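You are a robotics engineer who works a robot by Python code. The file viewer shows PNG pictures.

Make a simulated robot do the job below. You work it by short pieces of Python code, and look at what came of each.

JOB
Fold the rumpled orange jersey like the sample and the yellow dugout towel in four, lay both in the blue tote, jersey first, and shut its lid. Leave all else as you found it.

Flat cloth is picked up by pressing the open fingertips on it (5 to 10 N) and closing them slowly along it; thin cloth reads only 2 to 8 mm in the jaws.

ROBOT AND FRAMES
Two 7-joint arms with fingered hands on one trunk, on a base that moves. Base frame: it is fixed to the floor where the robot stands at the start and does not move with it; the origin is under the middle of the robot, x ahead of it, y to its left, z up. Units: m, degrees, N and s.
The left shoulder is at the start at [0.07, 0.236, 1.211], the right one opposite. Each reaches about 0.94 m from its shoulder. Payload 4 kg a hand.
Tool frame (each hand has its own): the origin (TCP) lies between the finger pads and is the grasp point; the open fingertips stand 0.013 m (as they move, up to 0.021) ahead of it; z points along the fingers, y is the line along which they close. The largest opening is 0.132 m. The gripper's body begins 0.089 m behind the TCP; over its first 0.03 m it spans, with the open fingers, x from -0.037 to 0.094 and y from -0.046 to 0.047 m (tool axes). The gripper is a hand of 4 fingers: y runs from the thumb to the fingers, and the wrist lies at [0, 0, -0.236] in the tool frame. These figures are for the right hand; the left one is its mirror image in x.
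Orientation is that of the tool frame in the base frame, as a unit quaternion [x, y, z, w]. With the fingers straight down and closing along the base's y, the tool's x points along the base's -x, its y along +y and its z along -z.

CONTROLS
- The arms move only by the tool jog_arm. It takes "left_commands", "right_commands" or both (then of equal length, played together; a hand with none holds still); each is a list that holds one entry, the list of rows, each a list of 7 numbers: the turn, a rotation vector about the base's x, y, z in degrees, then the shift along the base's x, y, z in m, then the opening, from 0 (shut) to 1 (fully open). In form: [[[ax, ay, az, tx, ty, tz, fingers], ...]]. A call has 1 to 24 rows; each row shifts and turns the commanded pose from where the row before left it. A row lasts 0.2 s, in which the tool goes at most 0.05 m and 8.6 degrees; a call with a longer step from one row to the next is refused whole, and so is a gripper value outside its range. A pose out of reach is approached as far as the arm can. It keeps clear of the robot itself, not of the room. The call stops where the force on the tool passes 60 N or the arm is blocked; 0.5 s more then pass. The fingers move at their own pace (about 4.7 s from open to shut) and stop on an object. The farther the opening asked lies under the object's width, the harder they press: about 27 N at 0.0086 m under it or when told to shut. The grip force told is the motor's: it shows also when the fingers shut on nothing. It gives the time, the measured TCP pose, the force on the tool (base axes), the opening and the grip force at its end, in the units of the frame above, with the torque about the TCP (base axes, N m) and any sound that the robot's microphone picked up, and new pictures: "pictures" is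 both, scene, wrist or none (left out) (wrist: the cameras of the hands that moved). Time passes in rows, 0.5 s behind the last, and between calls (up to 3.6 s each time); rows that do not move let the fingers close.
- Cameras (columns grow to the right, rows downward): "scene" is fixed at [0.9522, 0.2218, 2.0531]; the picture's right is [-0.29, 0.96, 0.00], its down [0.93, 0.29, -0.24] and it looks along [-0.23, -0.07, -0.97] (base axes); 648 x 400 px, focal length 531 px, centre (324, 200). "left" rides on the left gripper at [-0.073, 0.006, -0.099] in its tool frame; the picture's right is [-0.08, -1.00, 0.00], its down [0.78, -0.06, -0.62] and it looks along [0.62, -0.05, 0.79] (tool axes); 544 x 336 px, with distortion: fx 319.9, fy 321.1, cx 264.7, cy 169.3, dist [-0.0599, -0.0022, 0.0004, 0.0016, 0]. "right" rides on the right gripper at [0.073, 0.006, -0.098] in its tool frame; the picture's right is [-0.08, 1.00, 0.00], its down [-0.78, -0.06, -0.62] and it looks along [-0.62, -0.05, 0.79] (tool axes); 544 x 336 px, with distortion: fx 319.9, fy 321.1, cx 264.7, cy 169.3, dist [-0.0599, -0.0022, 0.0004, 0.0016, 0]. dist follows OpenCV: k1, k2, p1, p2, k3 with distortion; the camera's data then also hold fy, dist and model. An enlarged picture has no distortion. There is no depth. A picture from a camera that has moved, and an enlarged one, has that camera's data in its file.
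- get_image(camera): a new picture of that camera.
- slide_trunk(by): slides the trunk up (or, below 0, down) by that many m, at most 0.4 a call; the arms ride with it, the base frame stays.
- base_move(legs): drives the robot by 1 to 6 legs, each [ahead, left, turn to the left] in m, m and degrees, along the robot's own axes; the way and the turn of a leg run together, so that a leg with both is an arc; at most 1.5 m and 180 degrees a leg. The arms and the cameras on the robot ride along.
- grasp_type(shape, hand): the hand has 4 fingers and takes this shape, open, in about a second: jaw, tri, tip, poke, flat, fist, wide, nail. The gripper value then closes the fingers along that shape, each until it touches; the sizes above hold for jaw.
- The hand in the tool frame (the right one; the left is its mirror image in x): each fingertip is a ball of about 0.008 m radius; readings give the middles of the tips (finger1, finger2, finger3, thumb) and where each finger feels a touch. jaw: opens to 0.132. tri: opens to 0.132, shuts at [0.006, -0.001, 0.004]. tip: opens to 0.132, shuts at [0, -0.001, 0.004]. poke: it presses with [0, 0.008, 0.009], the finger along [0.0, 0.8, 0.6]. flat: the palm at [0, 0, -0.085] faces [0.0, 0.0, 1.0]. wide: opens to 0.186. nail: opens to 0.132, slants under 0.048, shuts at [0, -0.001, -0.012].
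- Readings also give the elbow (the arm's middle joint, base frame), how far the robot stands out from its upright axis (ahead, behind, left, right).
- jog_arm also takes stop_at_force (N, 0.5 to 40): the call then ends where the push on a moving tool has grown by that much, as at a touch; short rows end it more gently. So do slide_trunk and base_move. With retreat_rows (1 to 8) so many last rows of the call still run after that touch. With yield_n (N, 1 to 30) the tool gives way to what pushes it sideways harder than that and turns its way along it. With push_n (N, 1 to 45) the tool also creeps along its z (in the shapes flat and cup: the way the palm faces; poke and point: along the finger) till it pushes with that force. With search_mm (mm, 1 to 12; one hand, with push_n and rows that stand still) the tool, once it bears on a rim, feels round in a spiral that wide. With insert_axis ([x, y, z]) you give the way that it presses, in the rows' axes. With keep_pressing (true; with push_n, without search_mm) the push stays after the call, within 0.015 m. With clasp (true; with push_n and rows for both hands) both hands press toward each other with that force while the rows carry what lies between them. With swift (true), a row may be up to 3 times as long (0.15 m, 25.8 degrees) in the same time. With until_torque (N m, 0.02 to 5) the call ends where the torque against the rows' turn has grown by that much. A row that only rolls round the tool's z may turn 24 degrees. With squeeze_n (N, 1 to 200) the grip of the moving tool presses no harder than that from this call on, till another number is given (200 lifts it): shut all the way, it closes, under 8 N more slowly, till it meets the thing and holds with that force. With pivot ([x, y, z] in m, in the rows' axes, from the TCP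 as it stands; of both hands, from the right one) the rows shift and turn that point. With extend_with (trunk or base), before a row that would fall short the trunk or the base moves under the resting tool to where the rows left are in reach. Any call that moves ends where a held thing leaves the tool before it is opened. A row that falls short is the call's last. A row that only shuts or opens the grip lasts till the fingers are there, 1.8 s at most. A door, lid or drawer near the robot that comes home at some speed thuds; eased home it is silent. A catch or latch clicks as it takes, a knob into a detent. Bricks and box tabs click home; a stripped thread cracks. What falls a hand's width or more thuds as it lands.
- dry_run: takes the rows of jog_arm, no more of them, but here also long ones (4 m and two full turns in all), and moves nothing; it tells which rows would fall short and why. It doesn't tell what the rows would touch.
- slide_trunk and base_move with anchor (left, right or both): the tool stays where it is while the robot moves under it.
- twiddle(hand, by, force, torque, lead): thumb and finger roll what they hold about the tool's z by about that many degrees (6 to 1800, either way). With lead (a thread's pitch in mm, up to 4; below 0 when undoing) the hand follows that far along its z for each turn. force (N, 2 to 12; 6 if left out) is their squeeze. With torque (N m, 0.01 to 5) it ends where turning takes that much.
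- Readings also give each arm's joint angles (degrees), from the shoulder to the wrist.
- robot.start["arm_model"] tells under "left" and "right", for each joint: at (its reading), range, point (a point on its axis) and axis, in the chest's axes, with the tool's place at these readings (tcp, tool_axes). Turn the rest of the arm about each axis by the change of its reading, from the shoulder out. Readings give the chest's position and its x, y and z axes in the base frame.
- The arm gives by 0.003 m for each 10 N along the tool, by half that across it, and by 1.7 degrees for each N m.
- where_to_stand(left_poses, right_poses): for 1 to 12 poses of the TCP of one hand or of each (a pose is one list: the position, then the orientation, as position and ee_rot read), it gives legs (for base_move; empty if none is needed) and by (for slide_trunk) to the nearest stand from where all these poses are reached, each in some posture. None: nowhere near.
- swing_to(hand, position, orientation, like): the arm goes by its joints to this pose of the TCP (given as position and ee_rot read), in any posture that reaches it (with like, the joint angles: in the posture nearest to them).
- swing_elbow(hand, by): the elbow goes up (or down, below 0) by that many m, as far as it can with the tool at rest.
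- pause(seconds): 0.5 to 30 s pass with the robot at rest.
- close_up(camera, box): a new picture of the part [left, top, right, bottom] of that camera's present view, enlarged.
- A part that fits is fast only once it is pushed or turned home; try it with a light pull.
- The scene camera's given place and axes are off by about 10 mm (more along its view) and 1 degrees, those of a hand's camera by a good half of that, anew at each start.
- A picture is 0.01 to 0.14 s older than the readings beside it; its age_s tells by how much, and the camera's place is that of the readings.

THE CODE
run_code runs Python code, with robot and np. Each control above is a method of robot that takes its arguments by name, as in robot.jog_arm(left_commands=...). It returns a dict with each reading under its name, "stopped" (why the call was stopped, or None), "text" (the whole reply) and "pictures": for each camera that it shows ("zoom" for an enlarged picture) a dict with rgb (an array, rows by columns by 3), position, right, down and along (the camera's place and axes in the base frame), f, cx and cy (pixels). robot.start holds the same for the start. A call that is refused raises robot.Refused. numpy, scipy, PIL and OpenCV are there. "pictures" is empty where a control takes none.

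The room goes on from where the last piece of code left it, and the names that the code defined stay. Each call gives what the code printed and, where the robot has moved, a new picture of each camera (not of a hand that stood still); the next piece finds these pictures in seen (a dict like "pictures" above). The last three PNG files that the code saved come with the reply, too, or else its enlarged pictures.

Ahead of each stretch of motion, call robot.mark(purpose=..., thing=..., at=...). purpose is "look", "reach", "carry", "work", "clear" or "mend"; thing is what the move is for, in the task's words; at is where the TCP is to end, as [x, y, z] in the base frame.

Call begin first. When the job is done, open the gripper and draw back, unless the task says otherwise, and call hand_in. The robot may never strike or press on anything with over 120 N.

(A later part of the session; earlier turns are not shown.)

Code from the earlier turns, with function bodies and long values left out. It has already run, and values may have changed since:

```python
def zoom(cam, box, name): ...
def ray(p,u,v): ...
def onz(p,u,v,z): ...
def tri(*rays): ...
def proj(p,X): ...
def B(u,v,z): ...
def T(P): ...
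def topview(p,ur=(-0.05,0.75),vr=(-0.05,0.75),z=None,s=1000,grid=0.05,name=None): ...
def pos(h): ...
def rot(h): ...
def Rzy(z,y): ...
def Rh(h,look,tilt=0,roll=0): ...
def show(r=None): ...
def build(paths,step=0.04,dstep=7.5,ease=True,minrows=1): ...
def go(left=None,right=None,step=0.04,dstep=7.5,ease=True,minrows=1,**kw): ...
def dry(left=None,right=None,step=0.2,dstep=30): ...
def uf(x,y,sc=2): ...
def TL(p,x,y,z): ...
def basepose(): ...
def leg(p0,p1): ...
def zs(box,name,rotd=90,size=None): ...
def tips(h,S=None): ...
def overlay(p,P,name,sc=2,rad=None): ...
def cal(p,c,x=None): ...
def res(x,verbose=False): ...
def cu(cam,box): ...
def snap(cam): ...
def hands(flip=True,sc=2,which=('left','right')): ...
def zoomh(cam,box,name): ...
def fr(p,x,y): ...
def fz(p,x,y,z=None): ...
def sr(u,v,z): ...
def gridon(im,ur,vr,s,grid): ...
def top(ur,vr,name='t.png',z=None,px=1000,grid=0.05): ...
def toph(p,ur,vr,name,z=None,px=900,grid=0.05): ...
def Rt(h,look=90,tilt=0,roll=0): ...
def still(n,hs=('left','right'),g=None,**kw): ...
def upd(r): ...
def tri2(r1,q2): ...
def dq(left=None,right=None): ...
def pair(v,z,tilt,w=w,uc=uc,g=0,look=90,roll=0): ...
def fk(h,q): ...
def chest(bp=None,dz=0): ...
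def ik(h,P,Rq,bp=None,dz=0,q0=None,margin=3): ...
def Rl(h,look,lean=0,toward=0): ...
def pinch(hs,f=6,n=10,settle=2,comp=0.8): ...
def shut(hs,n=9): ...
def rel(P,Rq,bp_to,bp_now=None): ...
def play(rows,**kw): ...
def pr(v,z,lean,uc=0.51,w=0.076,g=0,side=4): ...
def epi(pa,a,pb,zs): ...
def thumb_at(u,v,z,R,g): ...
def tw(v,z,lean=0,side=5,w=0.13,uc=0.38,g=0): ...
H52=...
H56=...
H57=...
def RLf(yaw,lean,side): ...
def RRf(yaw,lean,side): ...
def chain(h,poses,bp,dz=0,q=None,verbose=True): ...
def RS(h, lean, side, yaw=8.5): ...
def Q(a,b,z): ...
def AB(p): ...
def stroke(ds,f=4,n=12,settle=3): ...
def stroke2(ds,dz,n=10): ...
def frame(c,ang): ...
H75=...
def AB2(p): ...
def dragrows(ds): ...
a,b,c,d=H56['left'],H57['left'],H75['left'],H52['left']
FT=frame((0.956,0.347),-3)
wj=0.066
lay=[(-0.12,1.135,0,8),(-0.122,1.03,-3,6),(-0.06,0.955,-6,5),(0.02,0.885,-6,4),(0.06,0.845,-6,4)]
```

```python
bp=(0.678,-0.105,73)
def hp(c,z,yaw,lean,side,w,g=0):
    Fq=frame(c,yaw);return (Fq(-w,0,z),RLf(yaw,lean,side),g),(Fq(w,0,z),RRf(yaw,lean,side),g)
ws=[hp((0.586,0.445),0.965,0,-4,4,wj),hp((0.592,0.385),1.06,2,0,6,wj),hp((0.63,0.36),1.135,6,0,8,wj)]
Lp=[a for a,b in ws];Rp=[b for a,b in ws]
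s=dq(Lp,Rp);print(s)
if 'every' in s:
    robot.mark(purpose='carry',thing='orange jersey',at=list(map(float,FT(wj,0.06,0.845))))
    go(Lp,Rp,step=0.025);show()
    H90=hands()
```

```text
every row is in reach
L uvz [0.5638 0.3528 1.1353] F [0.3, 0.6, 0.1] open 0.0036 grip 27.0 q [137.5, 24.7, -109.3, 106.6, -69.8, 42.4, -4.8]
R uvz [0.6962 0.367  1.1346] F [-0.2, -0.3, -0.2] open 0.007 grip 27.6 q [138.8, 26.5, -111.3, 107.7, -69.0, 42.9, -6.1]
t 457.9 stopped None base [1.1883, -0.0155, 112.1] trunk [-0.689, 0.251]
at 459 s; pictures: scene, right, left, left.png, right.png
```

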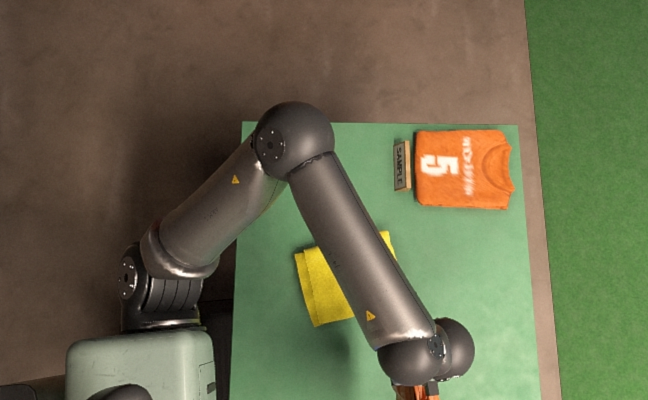

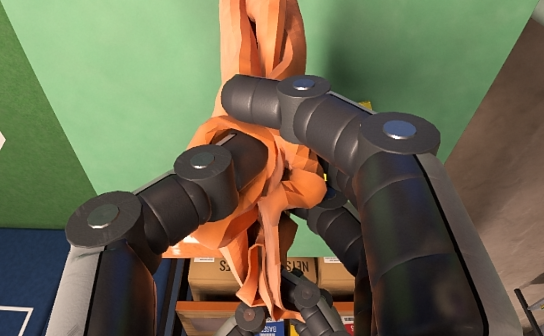

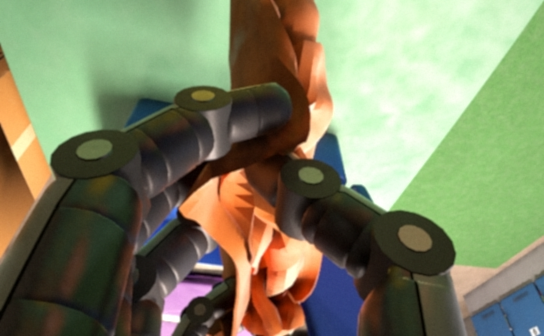

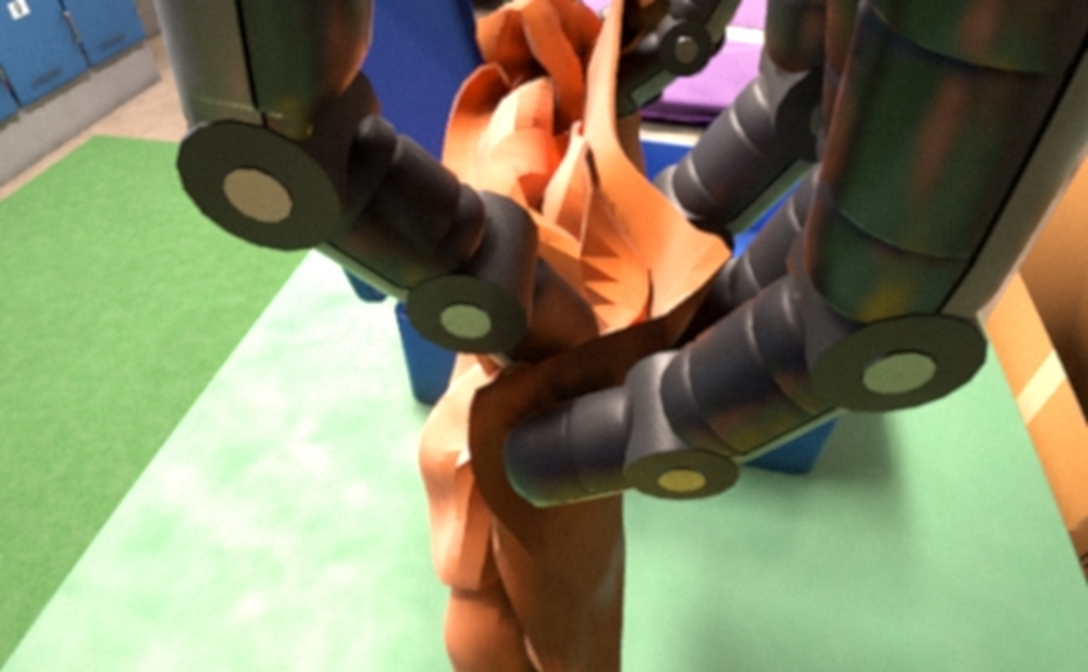

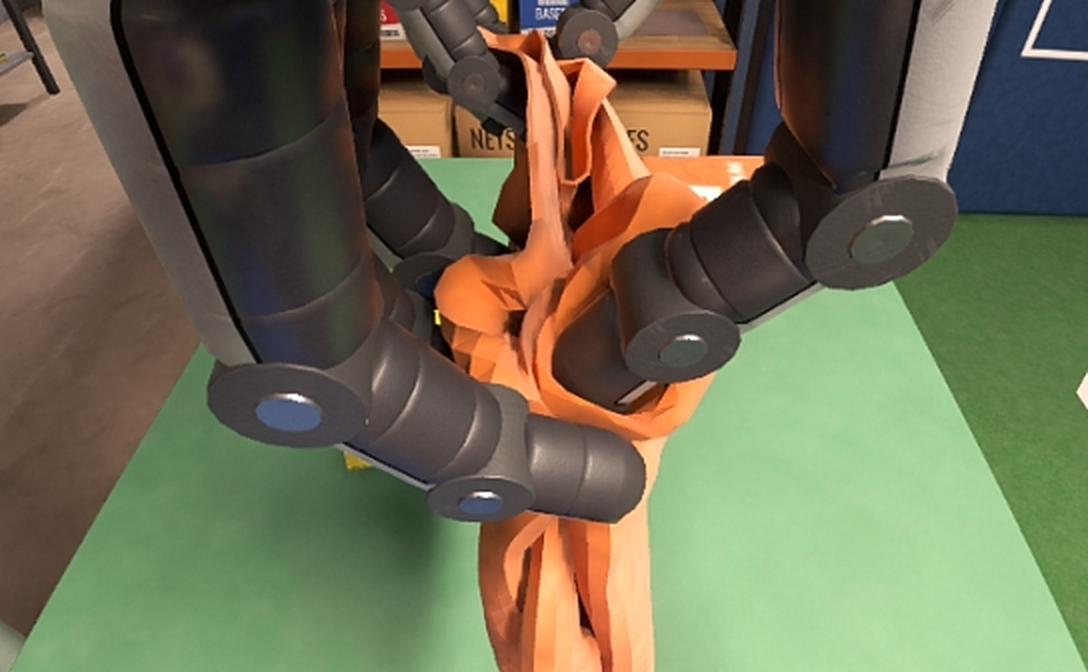

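```python
print(fz(H90['left'],808,472,0.803),fz(H90['left'],418,402,0.803),fz(H90['left'],397,305,0.903))
r=upd(robot.base_move(legs=[leg(basepose(),bp)]));print(basepose())
Lp=[(FT(-wj,-0.105,1.135),RLf(-3,0,8),0)];Rp=[(FT(wj,-0.105,1.135),RRf(-3,0,8),0)]
s=dq(Lp,Rp);print(s)
if 'every' in s:
    go(Lp,Rp,step=0.025)
show()
H91=hands()
```

```text
[0.793  0.1937 0.803 ] [0.8033 0.5137 0.803 ] [0.8119 0.5188 0.903 ]
(np.float64(0.6787319624514956), np.float64(-0.10021339057701804), np.float64(72.94800073934206))
every row is in reach
L uvz [0.8864 0.2454 1.1353] F [0.3, 0.5, -0.3] open 0.0034 grip 26.8 q [134.0, 5.6, -94.8, 103.3, -68.6, 38.6, 30.5]
R uvz [1.0181 0.2379 1.1347] F [-0.3, -0.2, -0.6] open 0.0058 grip 27.7 q [152.4, 45.6, -126.1, 118.4, -75.1, 46.0, -36.7]
t 467.2 stopped None base [1.191, -0.0062, 89.2] trunk [-0.688, 0.252]
at 468 s; pictures: scene, right, left, left.png, right.png
```

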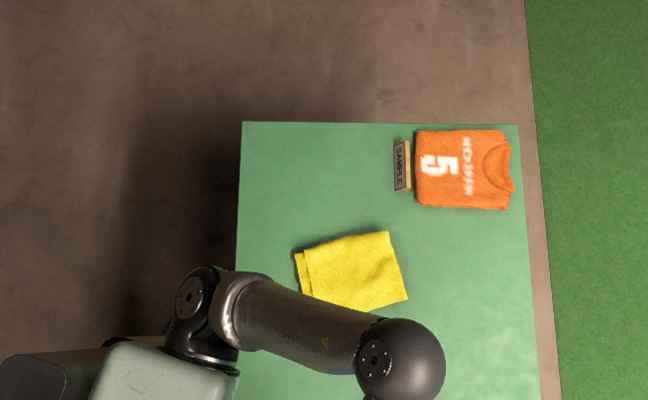

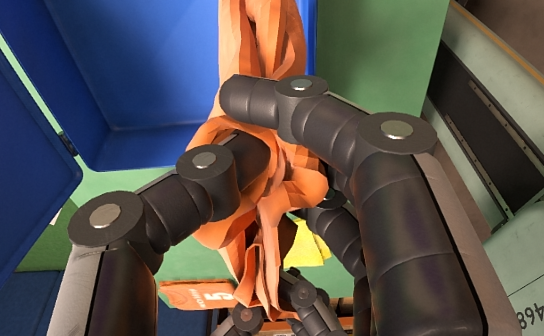

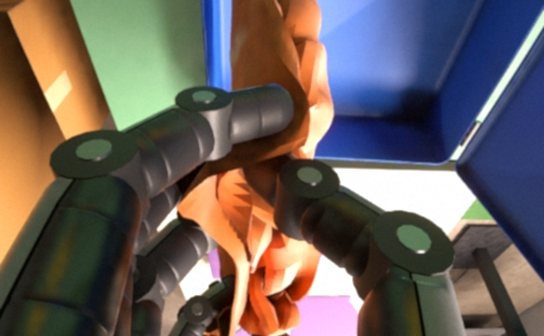

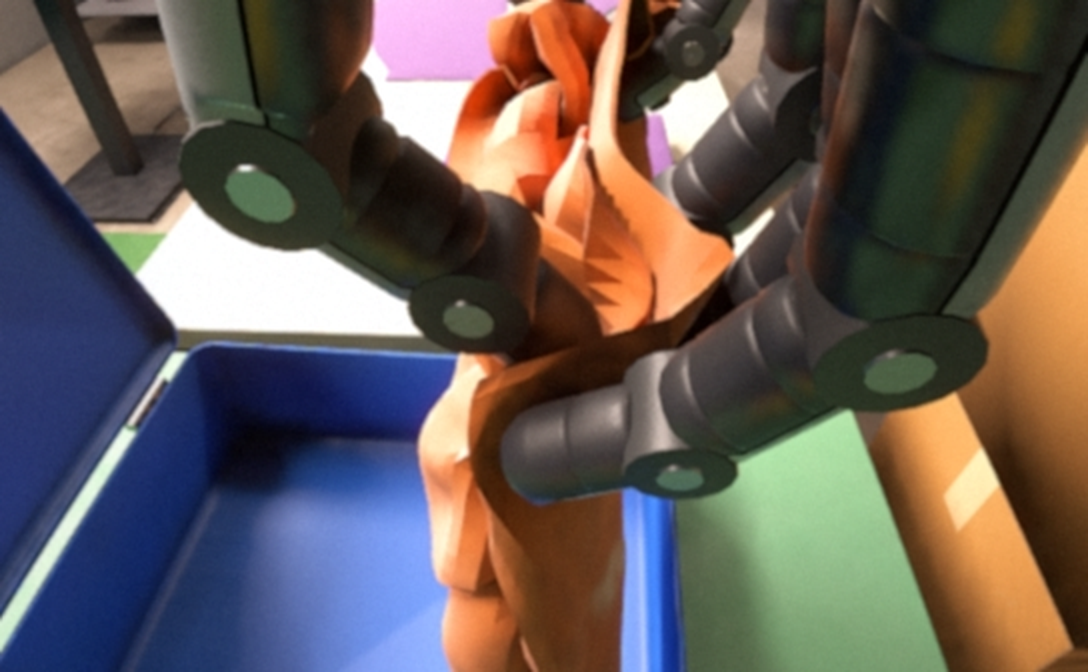

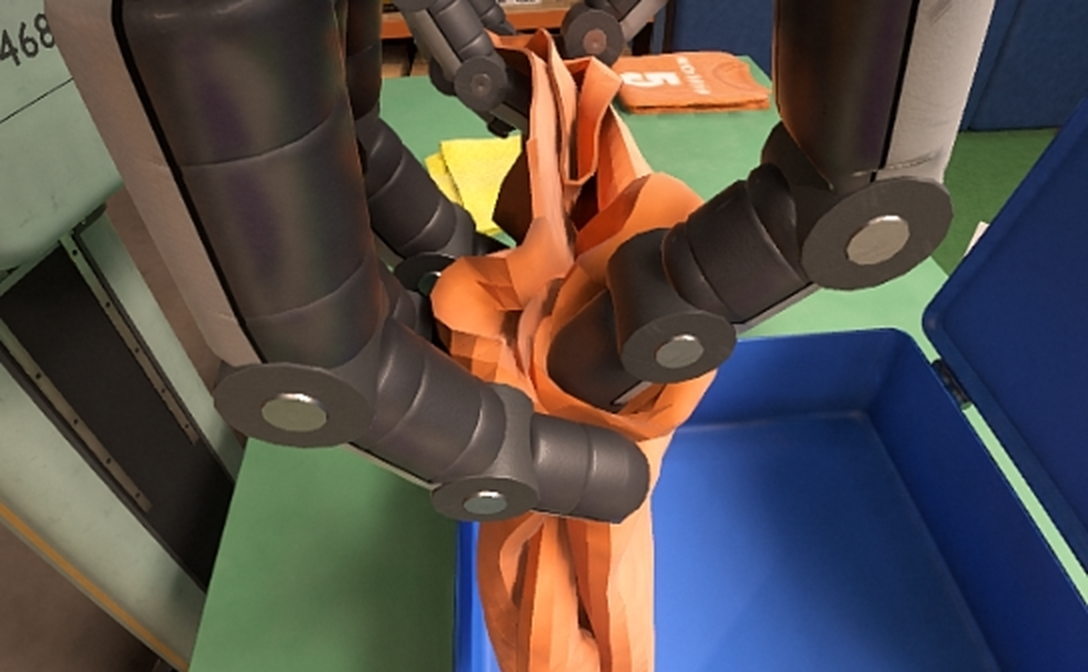

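```python
Ll=H91['left'];Rr=H91['right']
def ray_plane_line(p,q1,q2):
    o,d1=fr(p,*q1);_,d2=fr(p,*q2);n=np.cross(d1,d2);return o,n/np.linalg.norm(n)
for z in(0.895,0.90,0.905,0.91):
    print(z,'near rim L',fz(Ll,672,510,z)[:2],fz(Ll,682,665,z)[:2],'R',fz(Rr,459,530,z)[:2],fz(Rr,454,665,z)[:2])
    print('   far rim L',fz(Ll,183,362,z)[:2],fz(Ll,5,655,z)[:2],'R',fz(Rr,922,347,z)[:2],fz(Rr,1085,590,z)[:2])
    print('   right rim',fz(Ll,215,342,z)[:2],fz(Ll,455,355,z)[:2],'left rim',fz(Rr,890,328,z)[:2],fz(Rr,740,338,z)[:2])
print('floor',fz(Ll,215,482,0.807),fz(Ll,130,668,0.807),fz(Ll,410,443,0.807),fz(Rr,866,412,0.807),fz(Rr,700,428,0.807),fz(Rr,1000,668,0.807))
print('hinges',fz(Ll,150,402,0.905),fz(Rr,952,383,0.905))
```

```text
0.895 near rim L [0.9971 0.1807] [0.9122 0.1846] R [0.9111 0.1893] [0.9848 0.1856]
   far rim L [1.1024 0.5114] [0.9012 0.5181] R [0.8082 0.5313] [0.9972 0.5261]
   right rim [1.123  0.4965] [1.1162 0.3208] left rim [0.7856 0.5172] [0.7807 0.3986]
0.9 near rim L [0.9941 0.1817] [0.9105 0.1855] R [0.914  0.1899] [0.9866 0.1863]
   far rim L [1.0978 0.5074] [0.8997 0.5139] R [0.8127 0.5266] [0.9988 0.5215]
   right rim [1.118  0.4927] [1.1114 0.3197] left rim [0.7904 0.5127] [0.7856 0.396 ]
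0.905 near rim L [0.9911 0.1828] [0.9088 0.1865] R [0.9169 0.1904] [0.9884 0.1869]
   far rim L [1.0932 0.5033] [0.8981 0.5097] R [0.8171 0.522 ] [1.0004 0.517 ]
   right rim [1.1131 0.4888] [1.1065 0.3186] left rim [0.7952 0.5083] [0.7905 0.3934]
0.91 near rim L [0.9881 0.1838] [0.9071 0.1875] R [0.9198 0.191 ] [0.9902 0.1875]
   far rim L [1.0885 0.4992] [0.8966 0.5055] R [0.8216 0.5174] [1.0019 0.5124]
   right rim [1.1081 0.485 ] [1.1017 0.3174] left rim [0.8    0.5039] [0.7954 0.3908]
floor [1.0622 0.5041 0.807 ] [0.9271 0.506  0.807 ] [1.104  0.3633 0.807 ] [0.7962 0.5226 0.807 ] [0.793  0.3775 0.807 ] [1.0056 0.5149 0.807 ]
hinges [1.0574 0.5096 0.905 ] [0.8525 0.5246 0.905 ]
at 468 s; pictures: none, as the robot has not moved
```

```python
FT=frame((0.954,0.349),-3)
lay=[(-0.118,1.07,-2,7),(-0.112,1.022,-4,6),(-0.055,0.962,-7,5),(0.02,0.895,-8,4),(0.064,0.848,-8,4)]
Lp=[(FT(-wj,b,z),RLf(-3,ln,sd),0) for b,z,ln,sd in lay];Rp=[(FT(wj,b,z),RRf(-3,ln,sd),0) for b,z,ln,sd in lay]
s=dq(Lp,Rp);print(s)
if 'every' in s:
    robot.mark(purpose='carry',thing='orange jersey',at=list(map(float,Rp[-1][0])))
    go(Lp,Rp,step=0.02);show()
    H92=hands()
```

```text
every row is in reach
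L uvz [0.8908 0.4177 0.848 ] F [0.6, 0.1, 0.2] open 0.0032 grip 26.8 q [103.8, -4.1, -125.6, 70.3, -54.4, 32.1, 3.5]
R uvz [1.0221 0.4103 0.8483] F [-0.3, -0.2, 0.4] open 0.0032 grip 26.7 q [104.3, 19.6, -128.0, 74.7, -64.2, 29.6, -49.0]
t 473.2 stopped None base [1.191, -0.0062, 89.2] trunk [-0.688, 0.252]
at 474 s; pictures: scene, right, left, left.png, right.png
```

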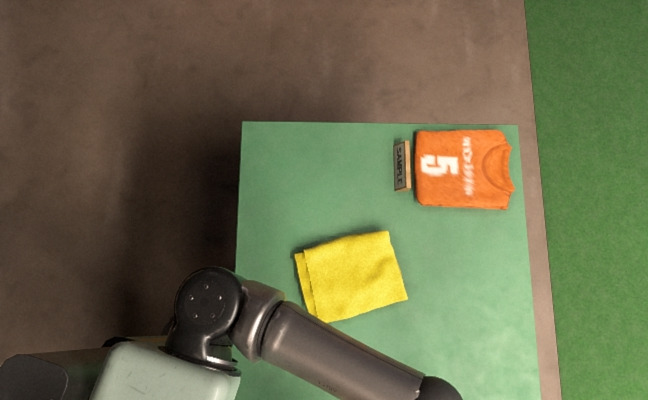

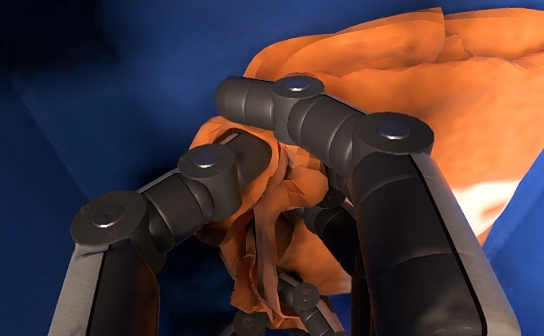

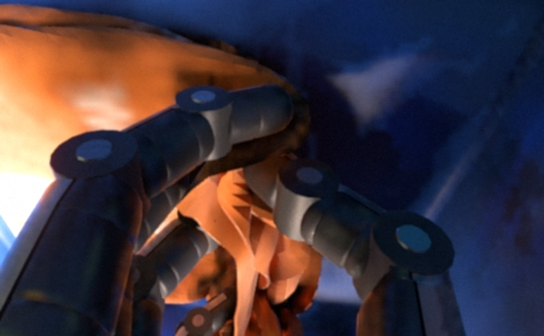

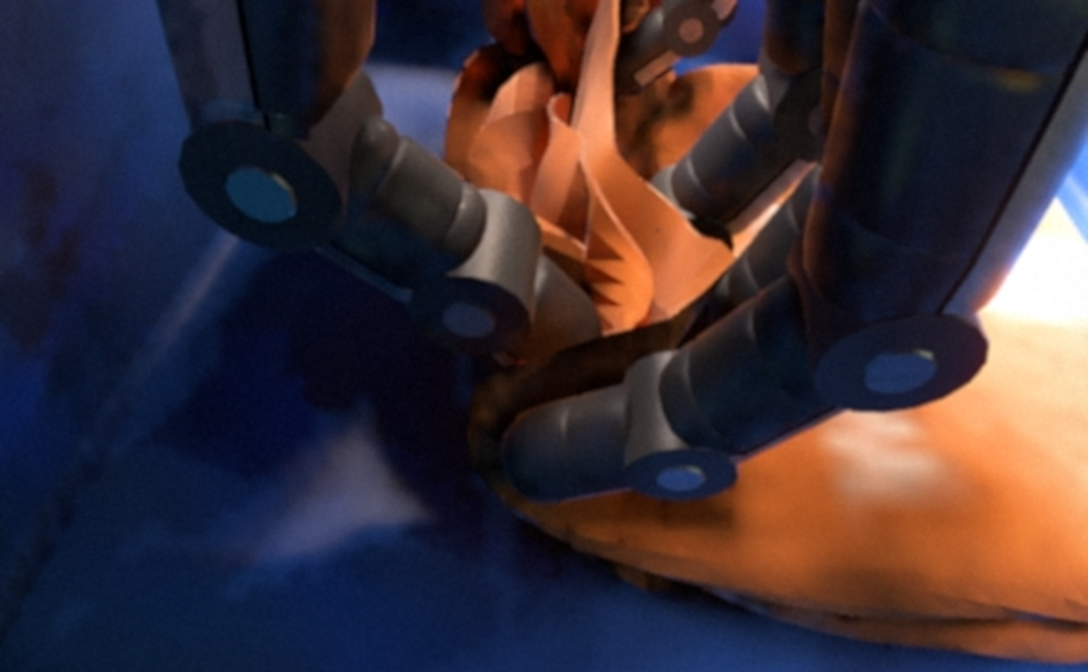

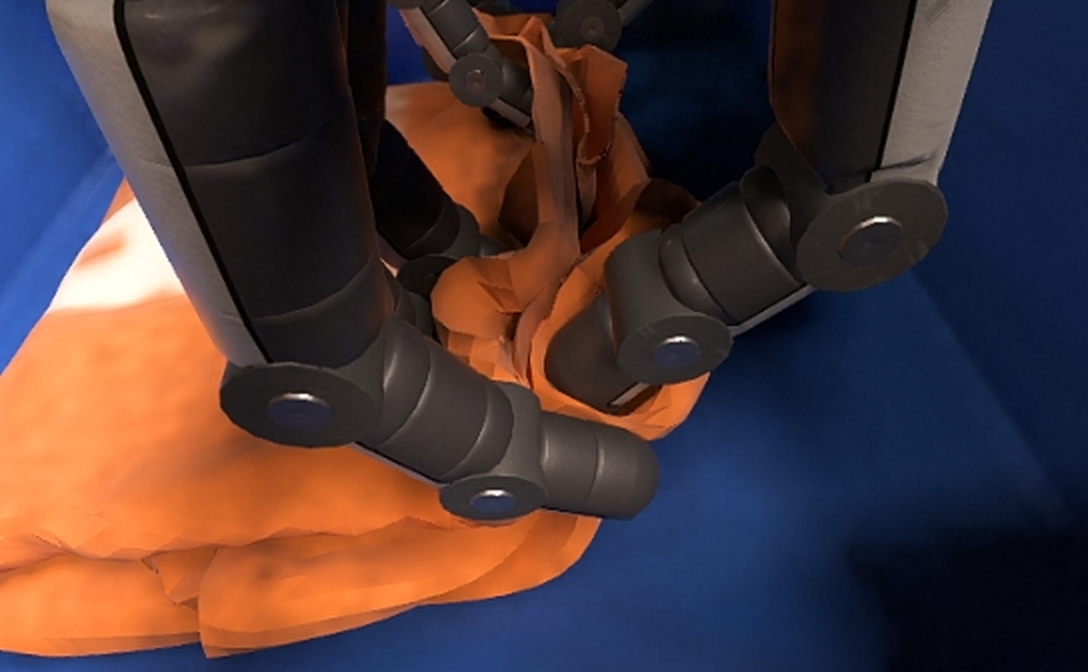

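```python
robot.mark(purpose='clear',thing='orange jersey',at=list(map(float,FT(wj,0.08,0.85))))
Lp=[(FT(-wj,0.08,0.849),RLf(-3,-1,4),0.3)];Rp=[(FT(wj,0.08,0.849),RRf(-3,-1,4),0.3)]
go(Lp,Rp,minrows=9,ease=False);still(2,['left','right']);show()
H93=hands()
```

```text
L uvz [0.8922 0.4317 0.8486] F [0.0, 0.3, 0.3] open 0.0382 grip 0.0 q [105.0, -3.9, -125.5, 73.7, -53.9, 24.7, 5.7]
R uvz [1.0232 0.4259 0.8488] F [0.1, 0.2, -0.2] open 0.0388 grip 0.1 q [104.9, 22.9, -126.2, 79.7, -60.4, 21.9, -46.3]
t 476.8 stopped None base [1.191, -0.0062, 89.2] trunk [-0.688, 0.252]
at 477 s; pictures: scene, right, left, left.png, right.png
```

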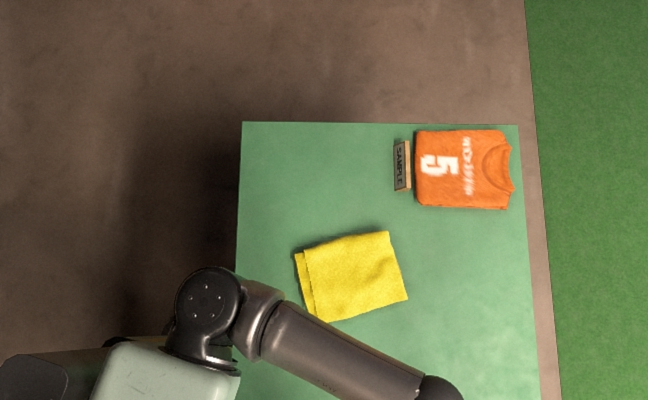

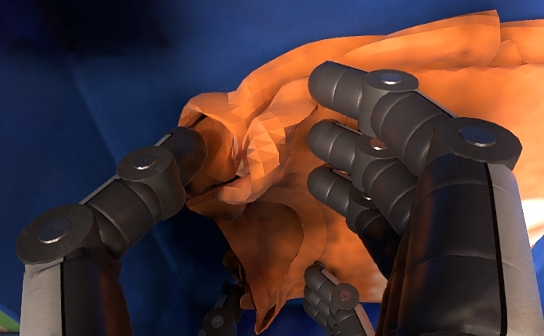

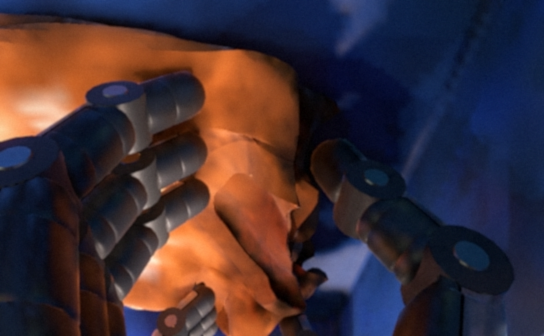

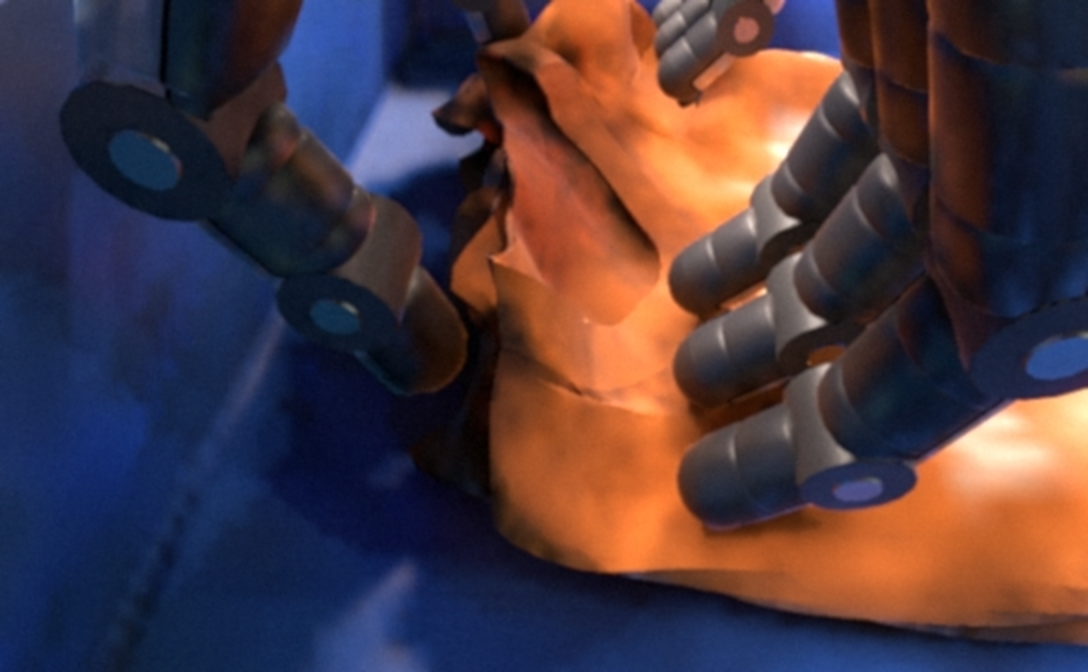

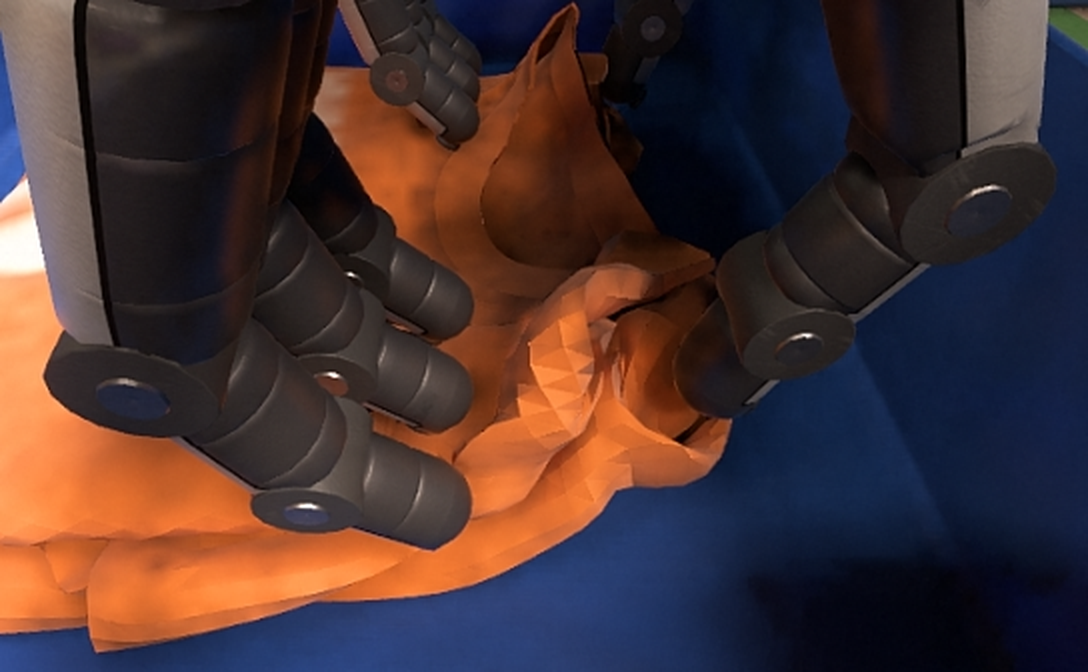

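```python
Lp=[(FT(-wj,0.086,0.868),RLf(-3,0,4),0.3),(FT(-wj,0.09,0.905),RLf(-3,0,4),0.32)]
Rp=[(FT(wj,0.086,0.868),RRf(-3,0,4),0.3),(FT(wj,0.09,0.905),RRf(-3,0,4),0.32)]
go(Lp,Rp,step=0.012);show()
H94=hands()
```

```text
L uvz [0.8932 0.443  0.9057] F [-0.1, 0.2, 0.4] open 0.0404 grip 0.1 q [111.3, -3.0, -124.5, 74.9, -55.5, 28.9, 5.7]
R uvz [1.0251 0.4359 0.9053] F [-0.1, 0.1, -0.2] open 0.0404 grip 0.1 q [110.1, 23.5, -124.5, 80.2, -64.1, 25.1, -47.2]
t 478.4 stopped None base [1.191, -0.0062, 89.2] trunk [-0.688, 0.252]
at 478 s; pictures: scene, right, left, left.png, right.png
```

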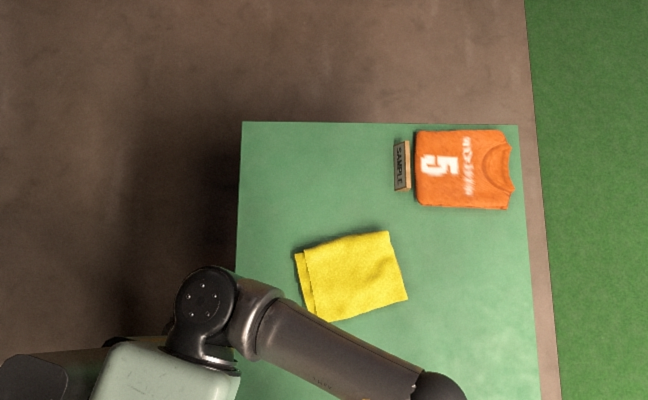

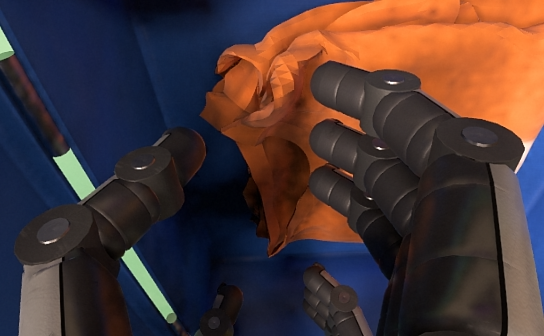

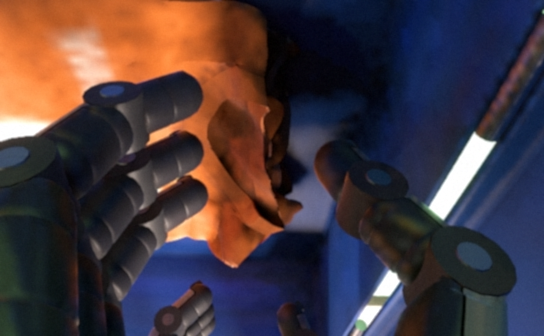

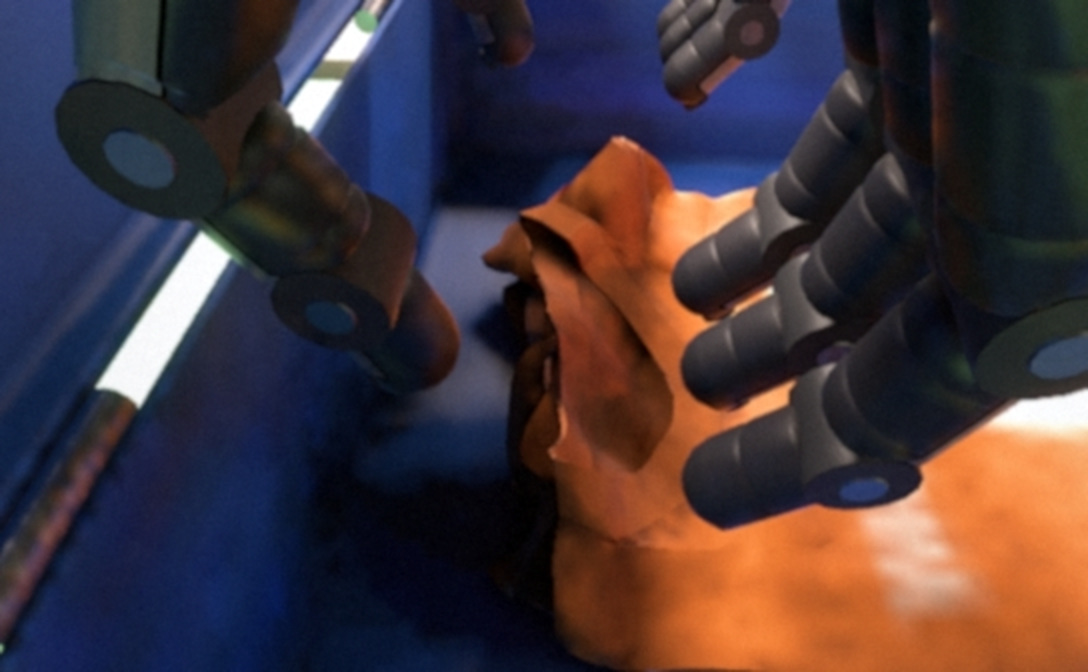

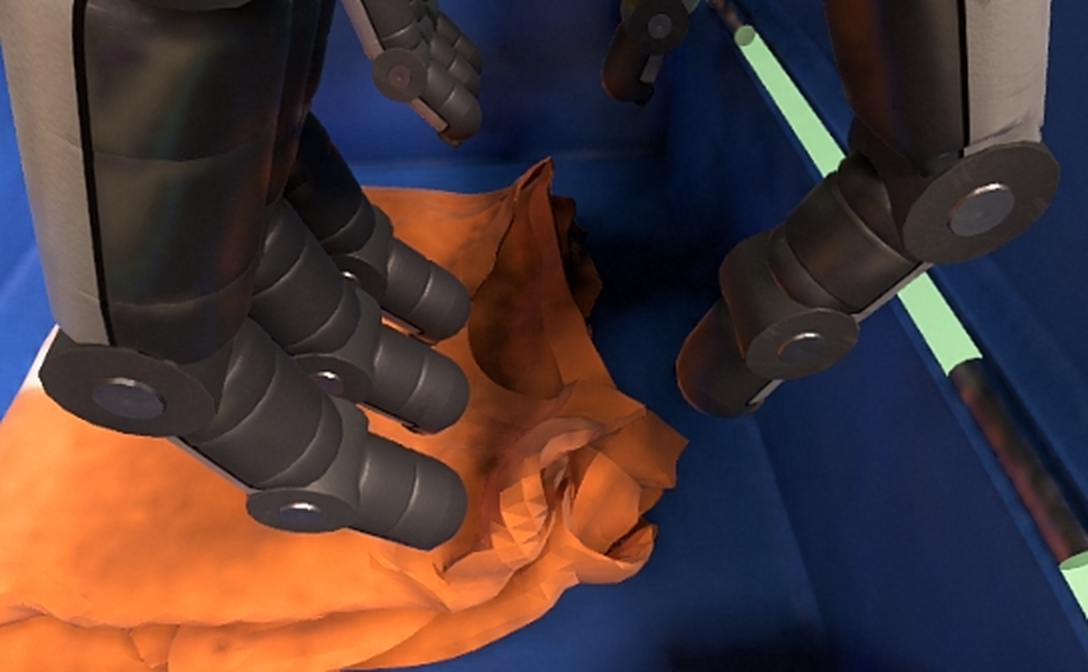

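```python
cT=np.array([0.954,0.349]);eT=np.array([np.cos(np.radians(-3)),np.sin(np.radians(-3))]);fT=np.array([-eT[1],eT[0]])
def ABT(p): d=np.array(p[:2])-cT;return round(float(d@eT),3),round(float(d@fT),3),round(float(p[2]),3)
Ll=H94['left'];Rr=H94['right']
for nm,rs in [('left collar tip',[fr(Rr,550,158),fr(H93['right'],574,5)]),('left collar tip b',[fr(Rr,550,158),fr(Ll,552,455)]),('right collar tip',[fr(Ll,520,213),fr(Rr,648,408)]),('hem tip',[fr(Ll,485,258),fr(Rr,688,441)])]:
    X,e=tri(*rs);print(nm,ABT(T(X)),np.round(e,4))
print(epi(Ll,(618,137),Rr,[0.84,0.85,0.86,0.87,0.88]))
print('left shoulder corner',ABT(fz(Ll,556,630,0.835)))
z2=zoomh('right',[380,330,760,620],'zr.png')
```

```text
left collar tip (-0.071, 0.093, 0.866) [0.0005 0.0005]
left collar tip b (-0.066, 0.094, 0.869) [0.0001 0.0001]
right collar tip (0.04, 0.114, 0.855) [0.0003 0.0003]
hem tip (0.039, 0.129, 0.834) [0.0008 0.0008]
[(0.84, [1.078, 0.421, 0.84], 535, 767), (0.85, [1.061, 0.423, 0.85], 533, 665), (0.86, [1.044, 0.424, 0.86], 531, 569), (0.87, [1.027, 0.426, 0.87], 529, 478), (0.88, [1.01, 0.427, 0.88], 527, 393)]
left shoulder corner (-0.094, 0.091, 0.835)
at 478 s; pictures: zr.png
```

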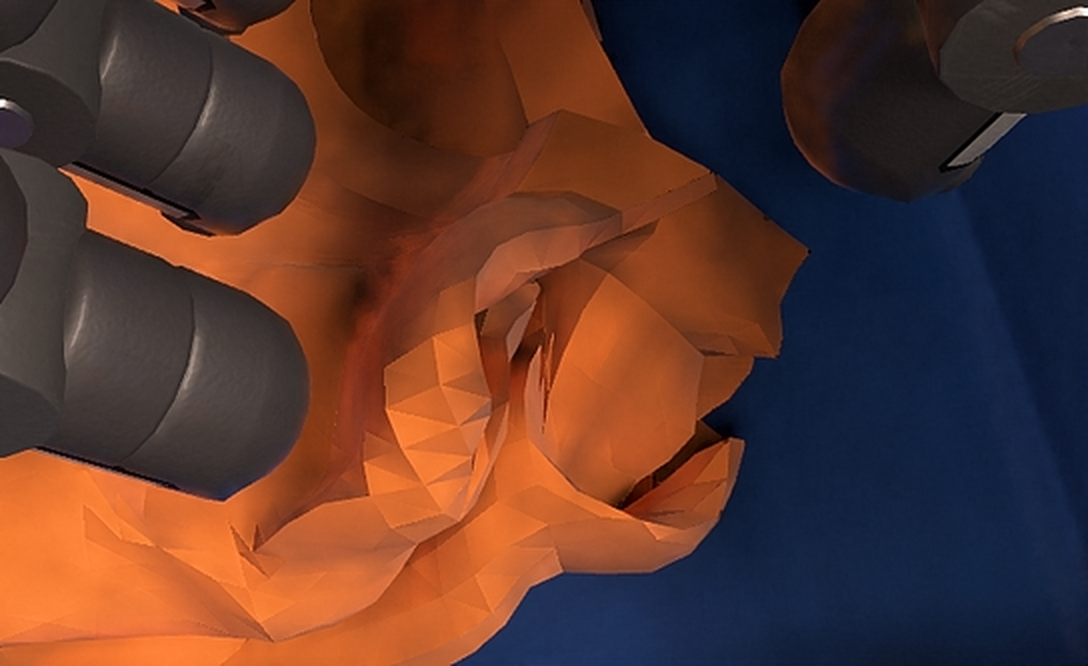

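```python
sw=[(0.062,0.895,15,0.2),(0.058,0.866,25,0.2),(0.09,0.858,25,0.2),(0.113,0.853,25,0.2)]
Lp=[(FT(-0.064,b,z),RLf(-3,ln,4),g) for b,z,ln,g in sw];Rp=[(FT(0.072,b,z),RRf(-3,ln,4),g) for b,z,ln,g in sw]
s=dq(Lp,Rp);print(s)
if 'every' in s:
    robot.mark(purpose='work',thing='orange jersey',at=list(map(float,Rp[-1][0])))
    go(Lp,Rp,step=0.012,dstep=6);show()
    H95=hands()
```

```text
every row is in reach
L uvz [0.8955 0.4645 0.8523] F [0.0, 0.0, 0.2] open 0.0264 grip 0.0 q [105.4, -4.8, -123.8, 85.8, -58.6, -7.7, 14.3]
R uvz [1.0315 0.4572 0.8535] F [0.1, 0.1, 0.0] open 0.0276 grip 0.0 q [104.5, 37.6, -124.4, 99.3, -42.9, -7.6, -44.9]
t 481.1 stopped None base [1.191, -0.0062, 89.2] trunk [-0.688, 0.252]
at 481 s; pictures: scene, right, left, left.png, right.png
```

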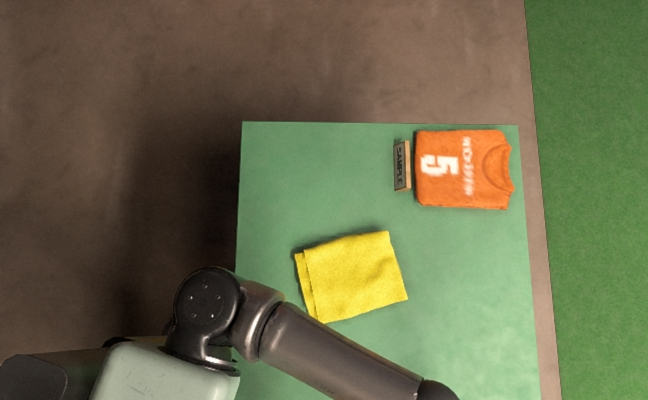

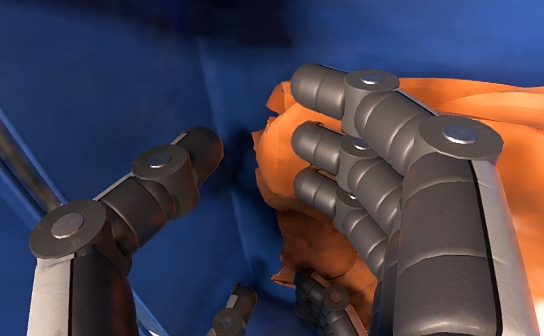

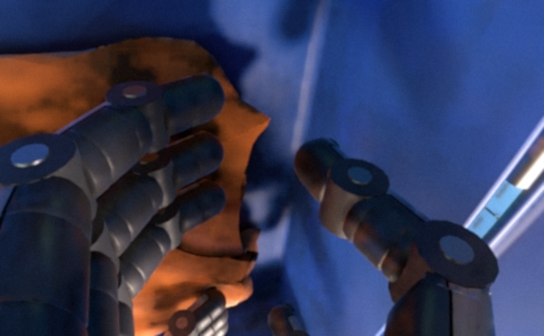

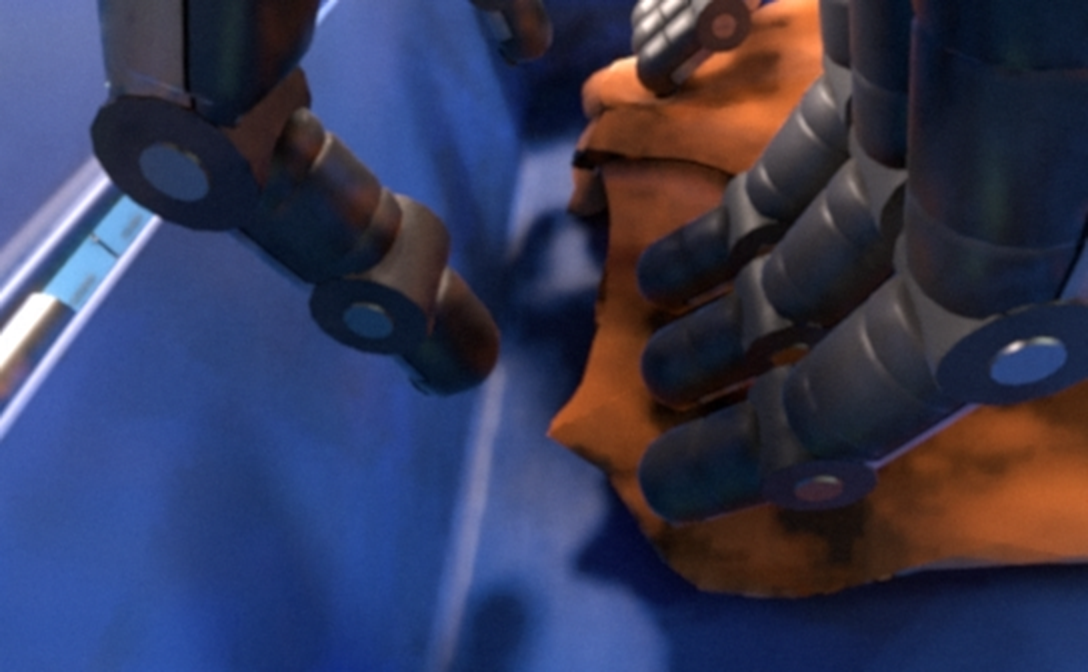

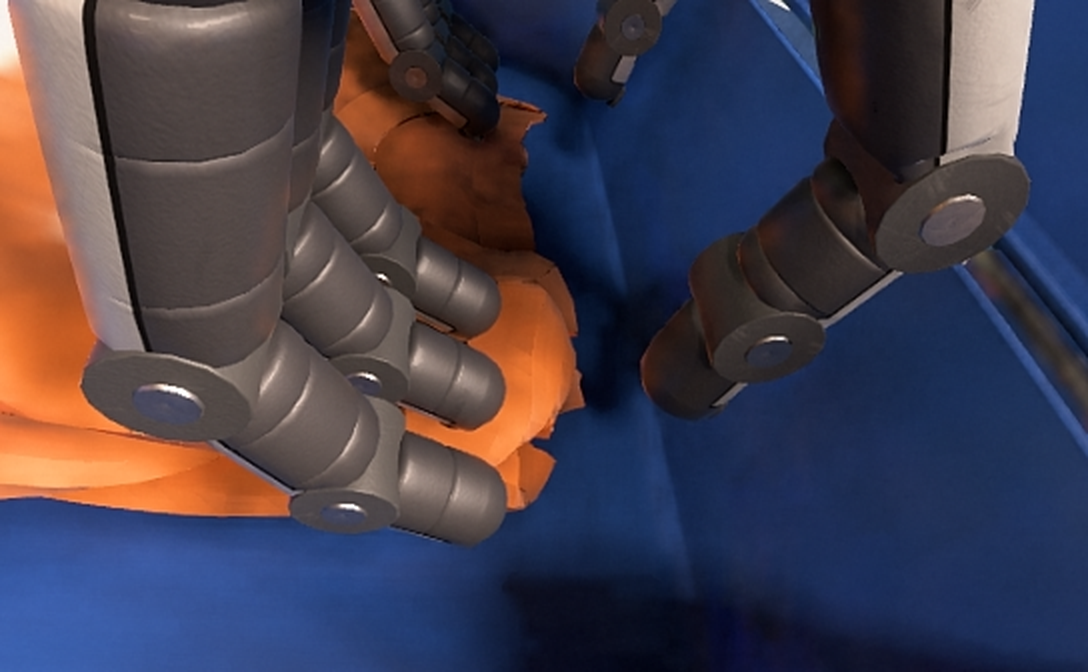

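```python
sw=[(0.108,0.885,20,0.24),(0.06,0.96,10,0.32),(0.0,1.03,0,0.36)]
Lp=[(FT(-0.064-0.005*i,b,z),RLf(-3,ln,4),g) for i,(b,z,ln,g) in enumerate(sw)];Rp=[(FT(0.072+0.002*i,b,z),RRf(-3,ln,4),g) for i,(b,z,ln,g) in enumerate(sw)]
s=dq(Lp,Rp);print(s)
if 'every' in s:
    robot.mark(purpose='clear',thing='orange jersey',at=list(map(float,Rp[-1][0])))
    go(Lp,Rp,step=0.03);show()
    H96=hands()
    top((0.2,0.58),(0.08,0.46),'top.png',0.82,900,0.02)
```

```text
every row is in reach
L uvz [0.8804 0.3535 1.0308] F [-0.3, 0.6, 0.8] open 0.0468 grip 0.2 q [121.4, 3.9, -106.3, 92.1, -70.1, 29.6, 14.2]
R uvz [1.0307 0.3453 1.029 ] F [0.2, 0.1, 0.1] open 0.0468 grip 0.2 q [128.4, 36.2, -121.8, 102.2, -72.8, 30.3, -41.8]
t 483.4 stopped None base [1.191, -0.0062, 89.2] trunk [-0.688, 0.252]
at 483 s; pictures: scene, right, left, left.png, right.png, top.png
```

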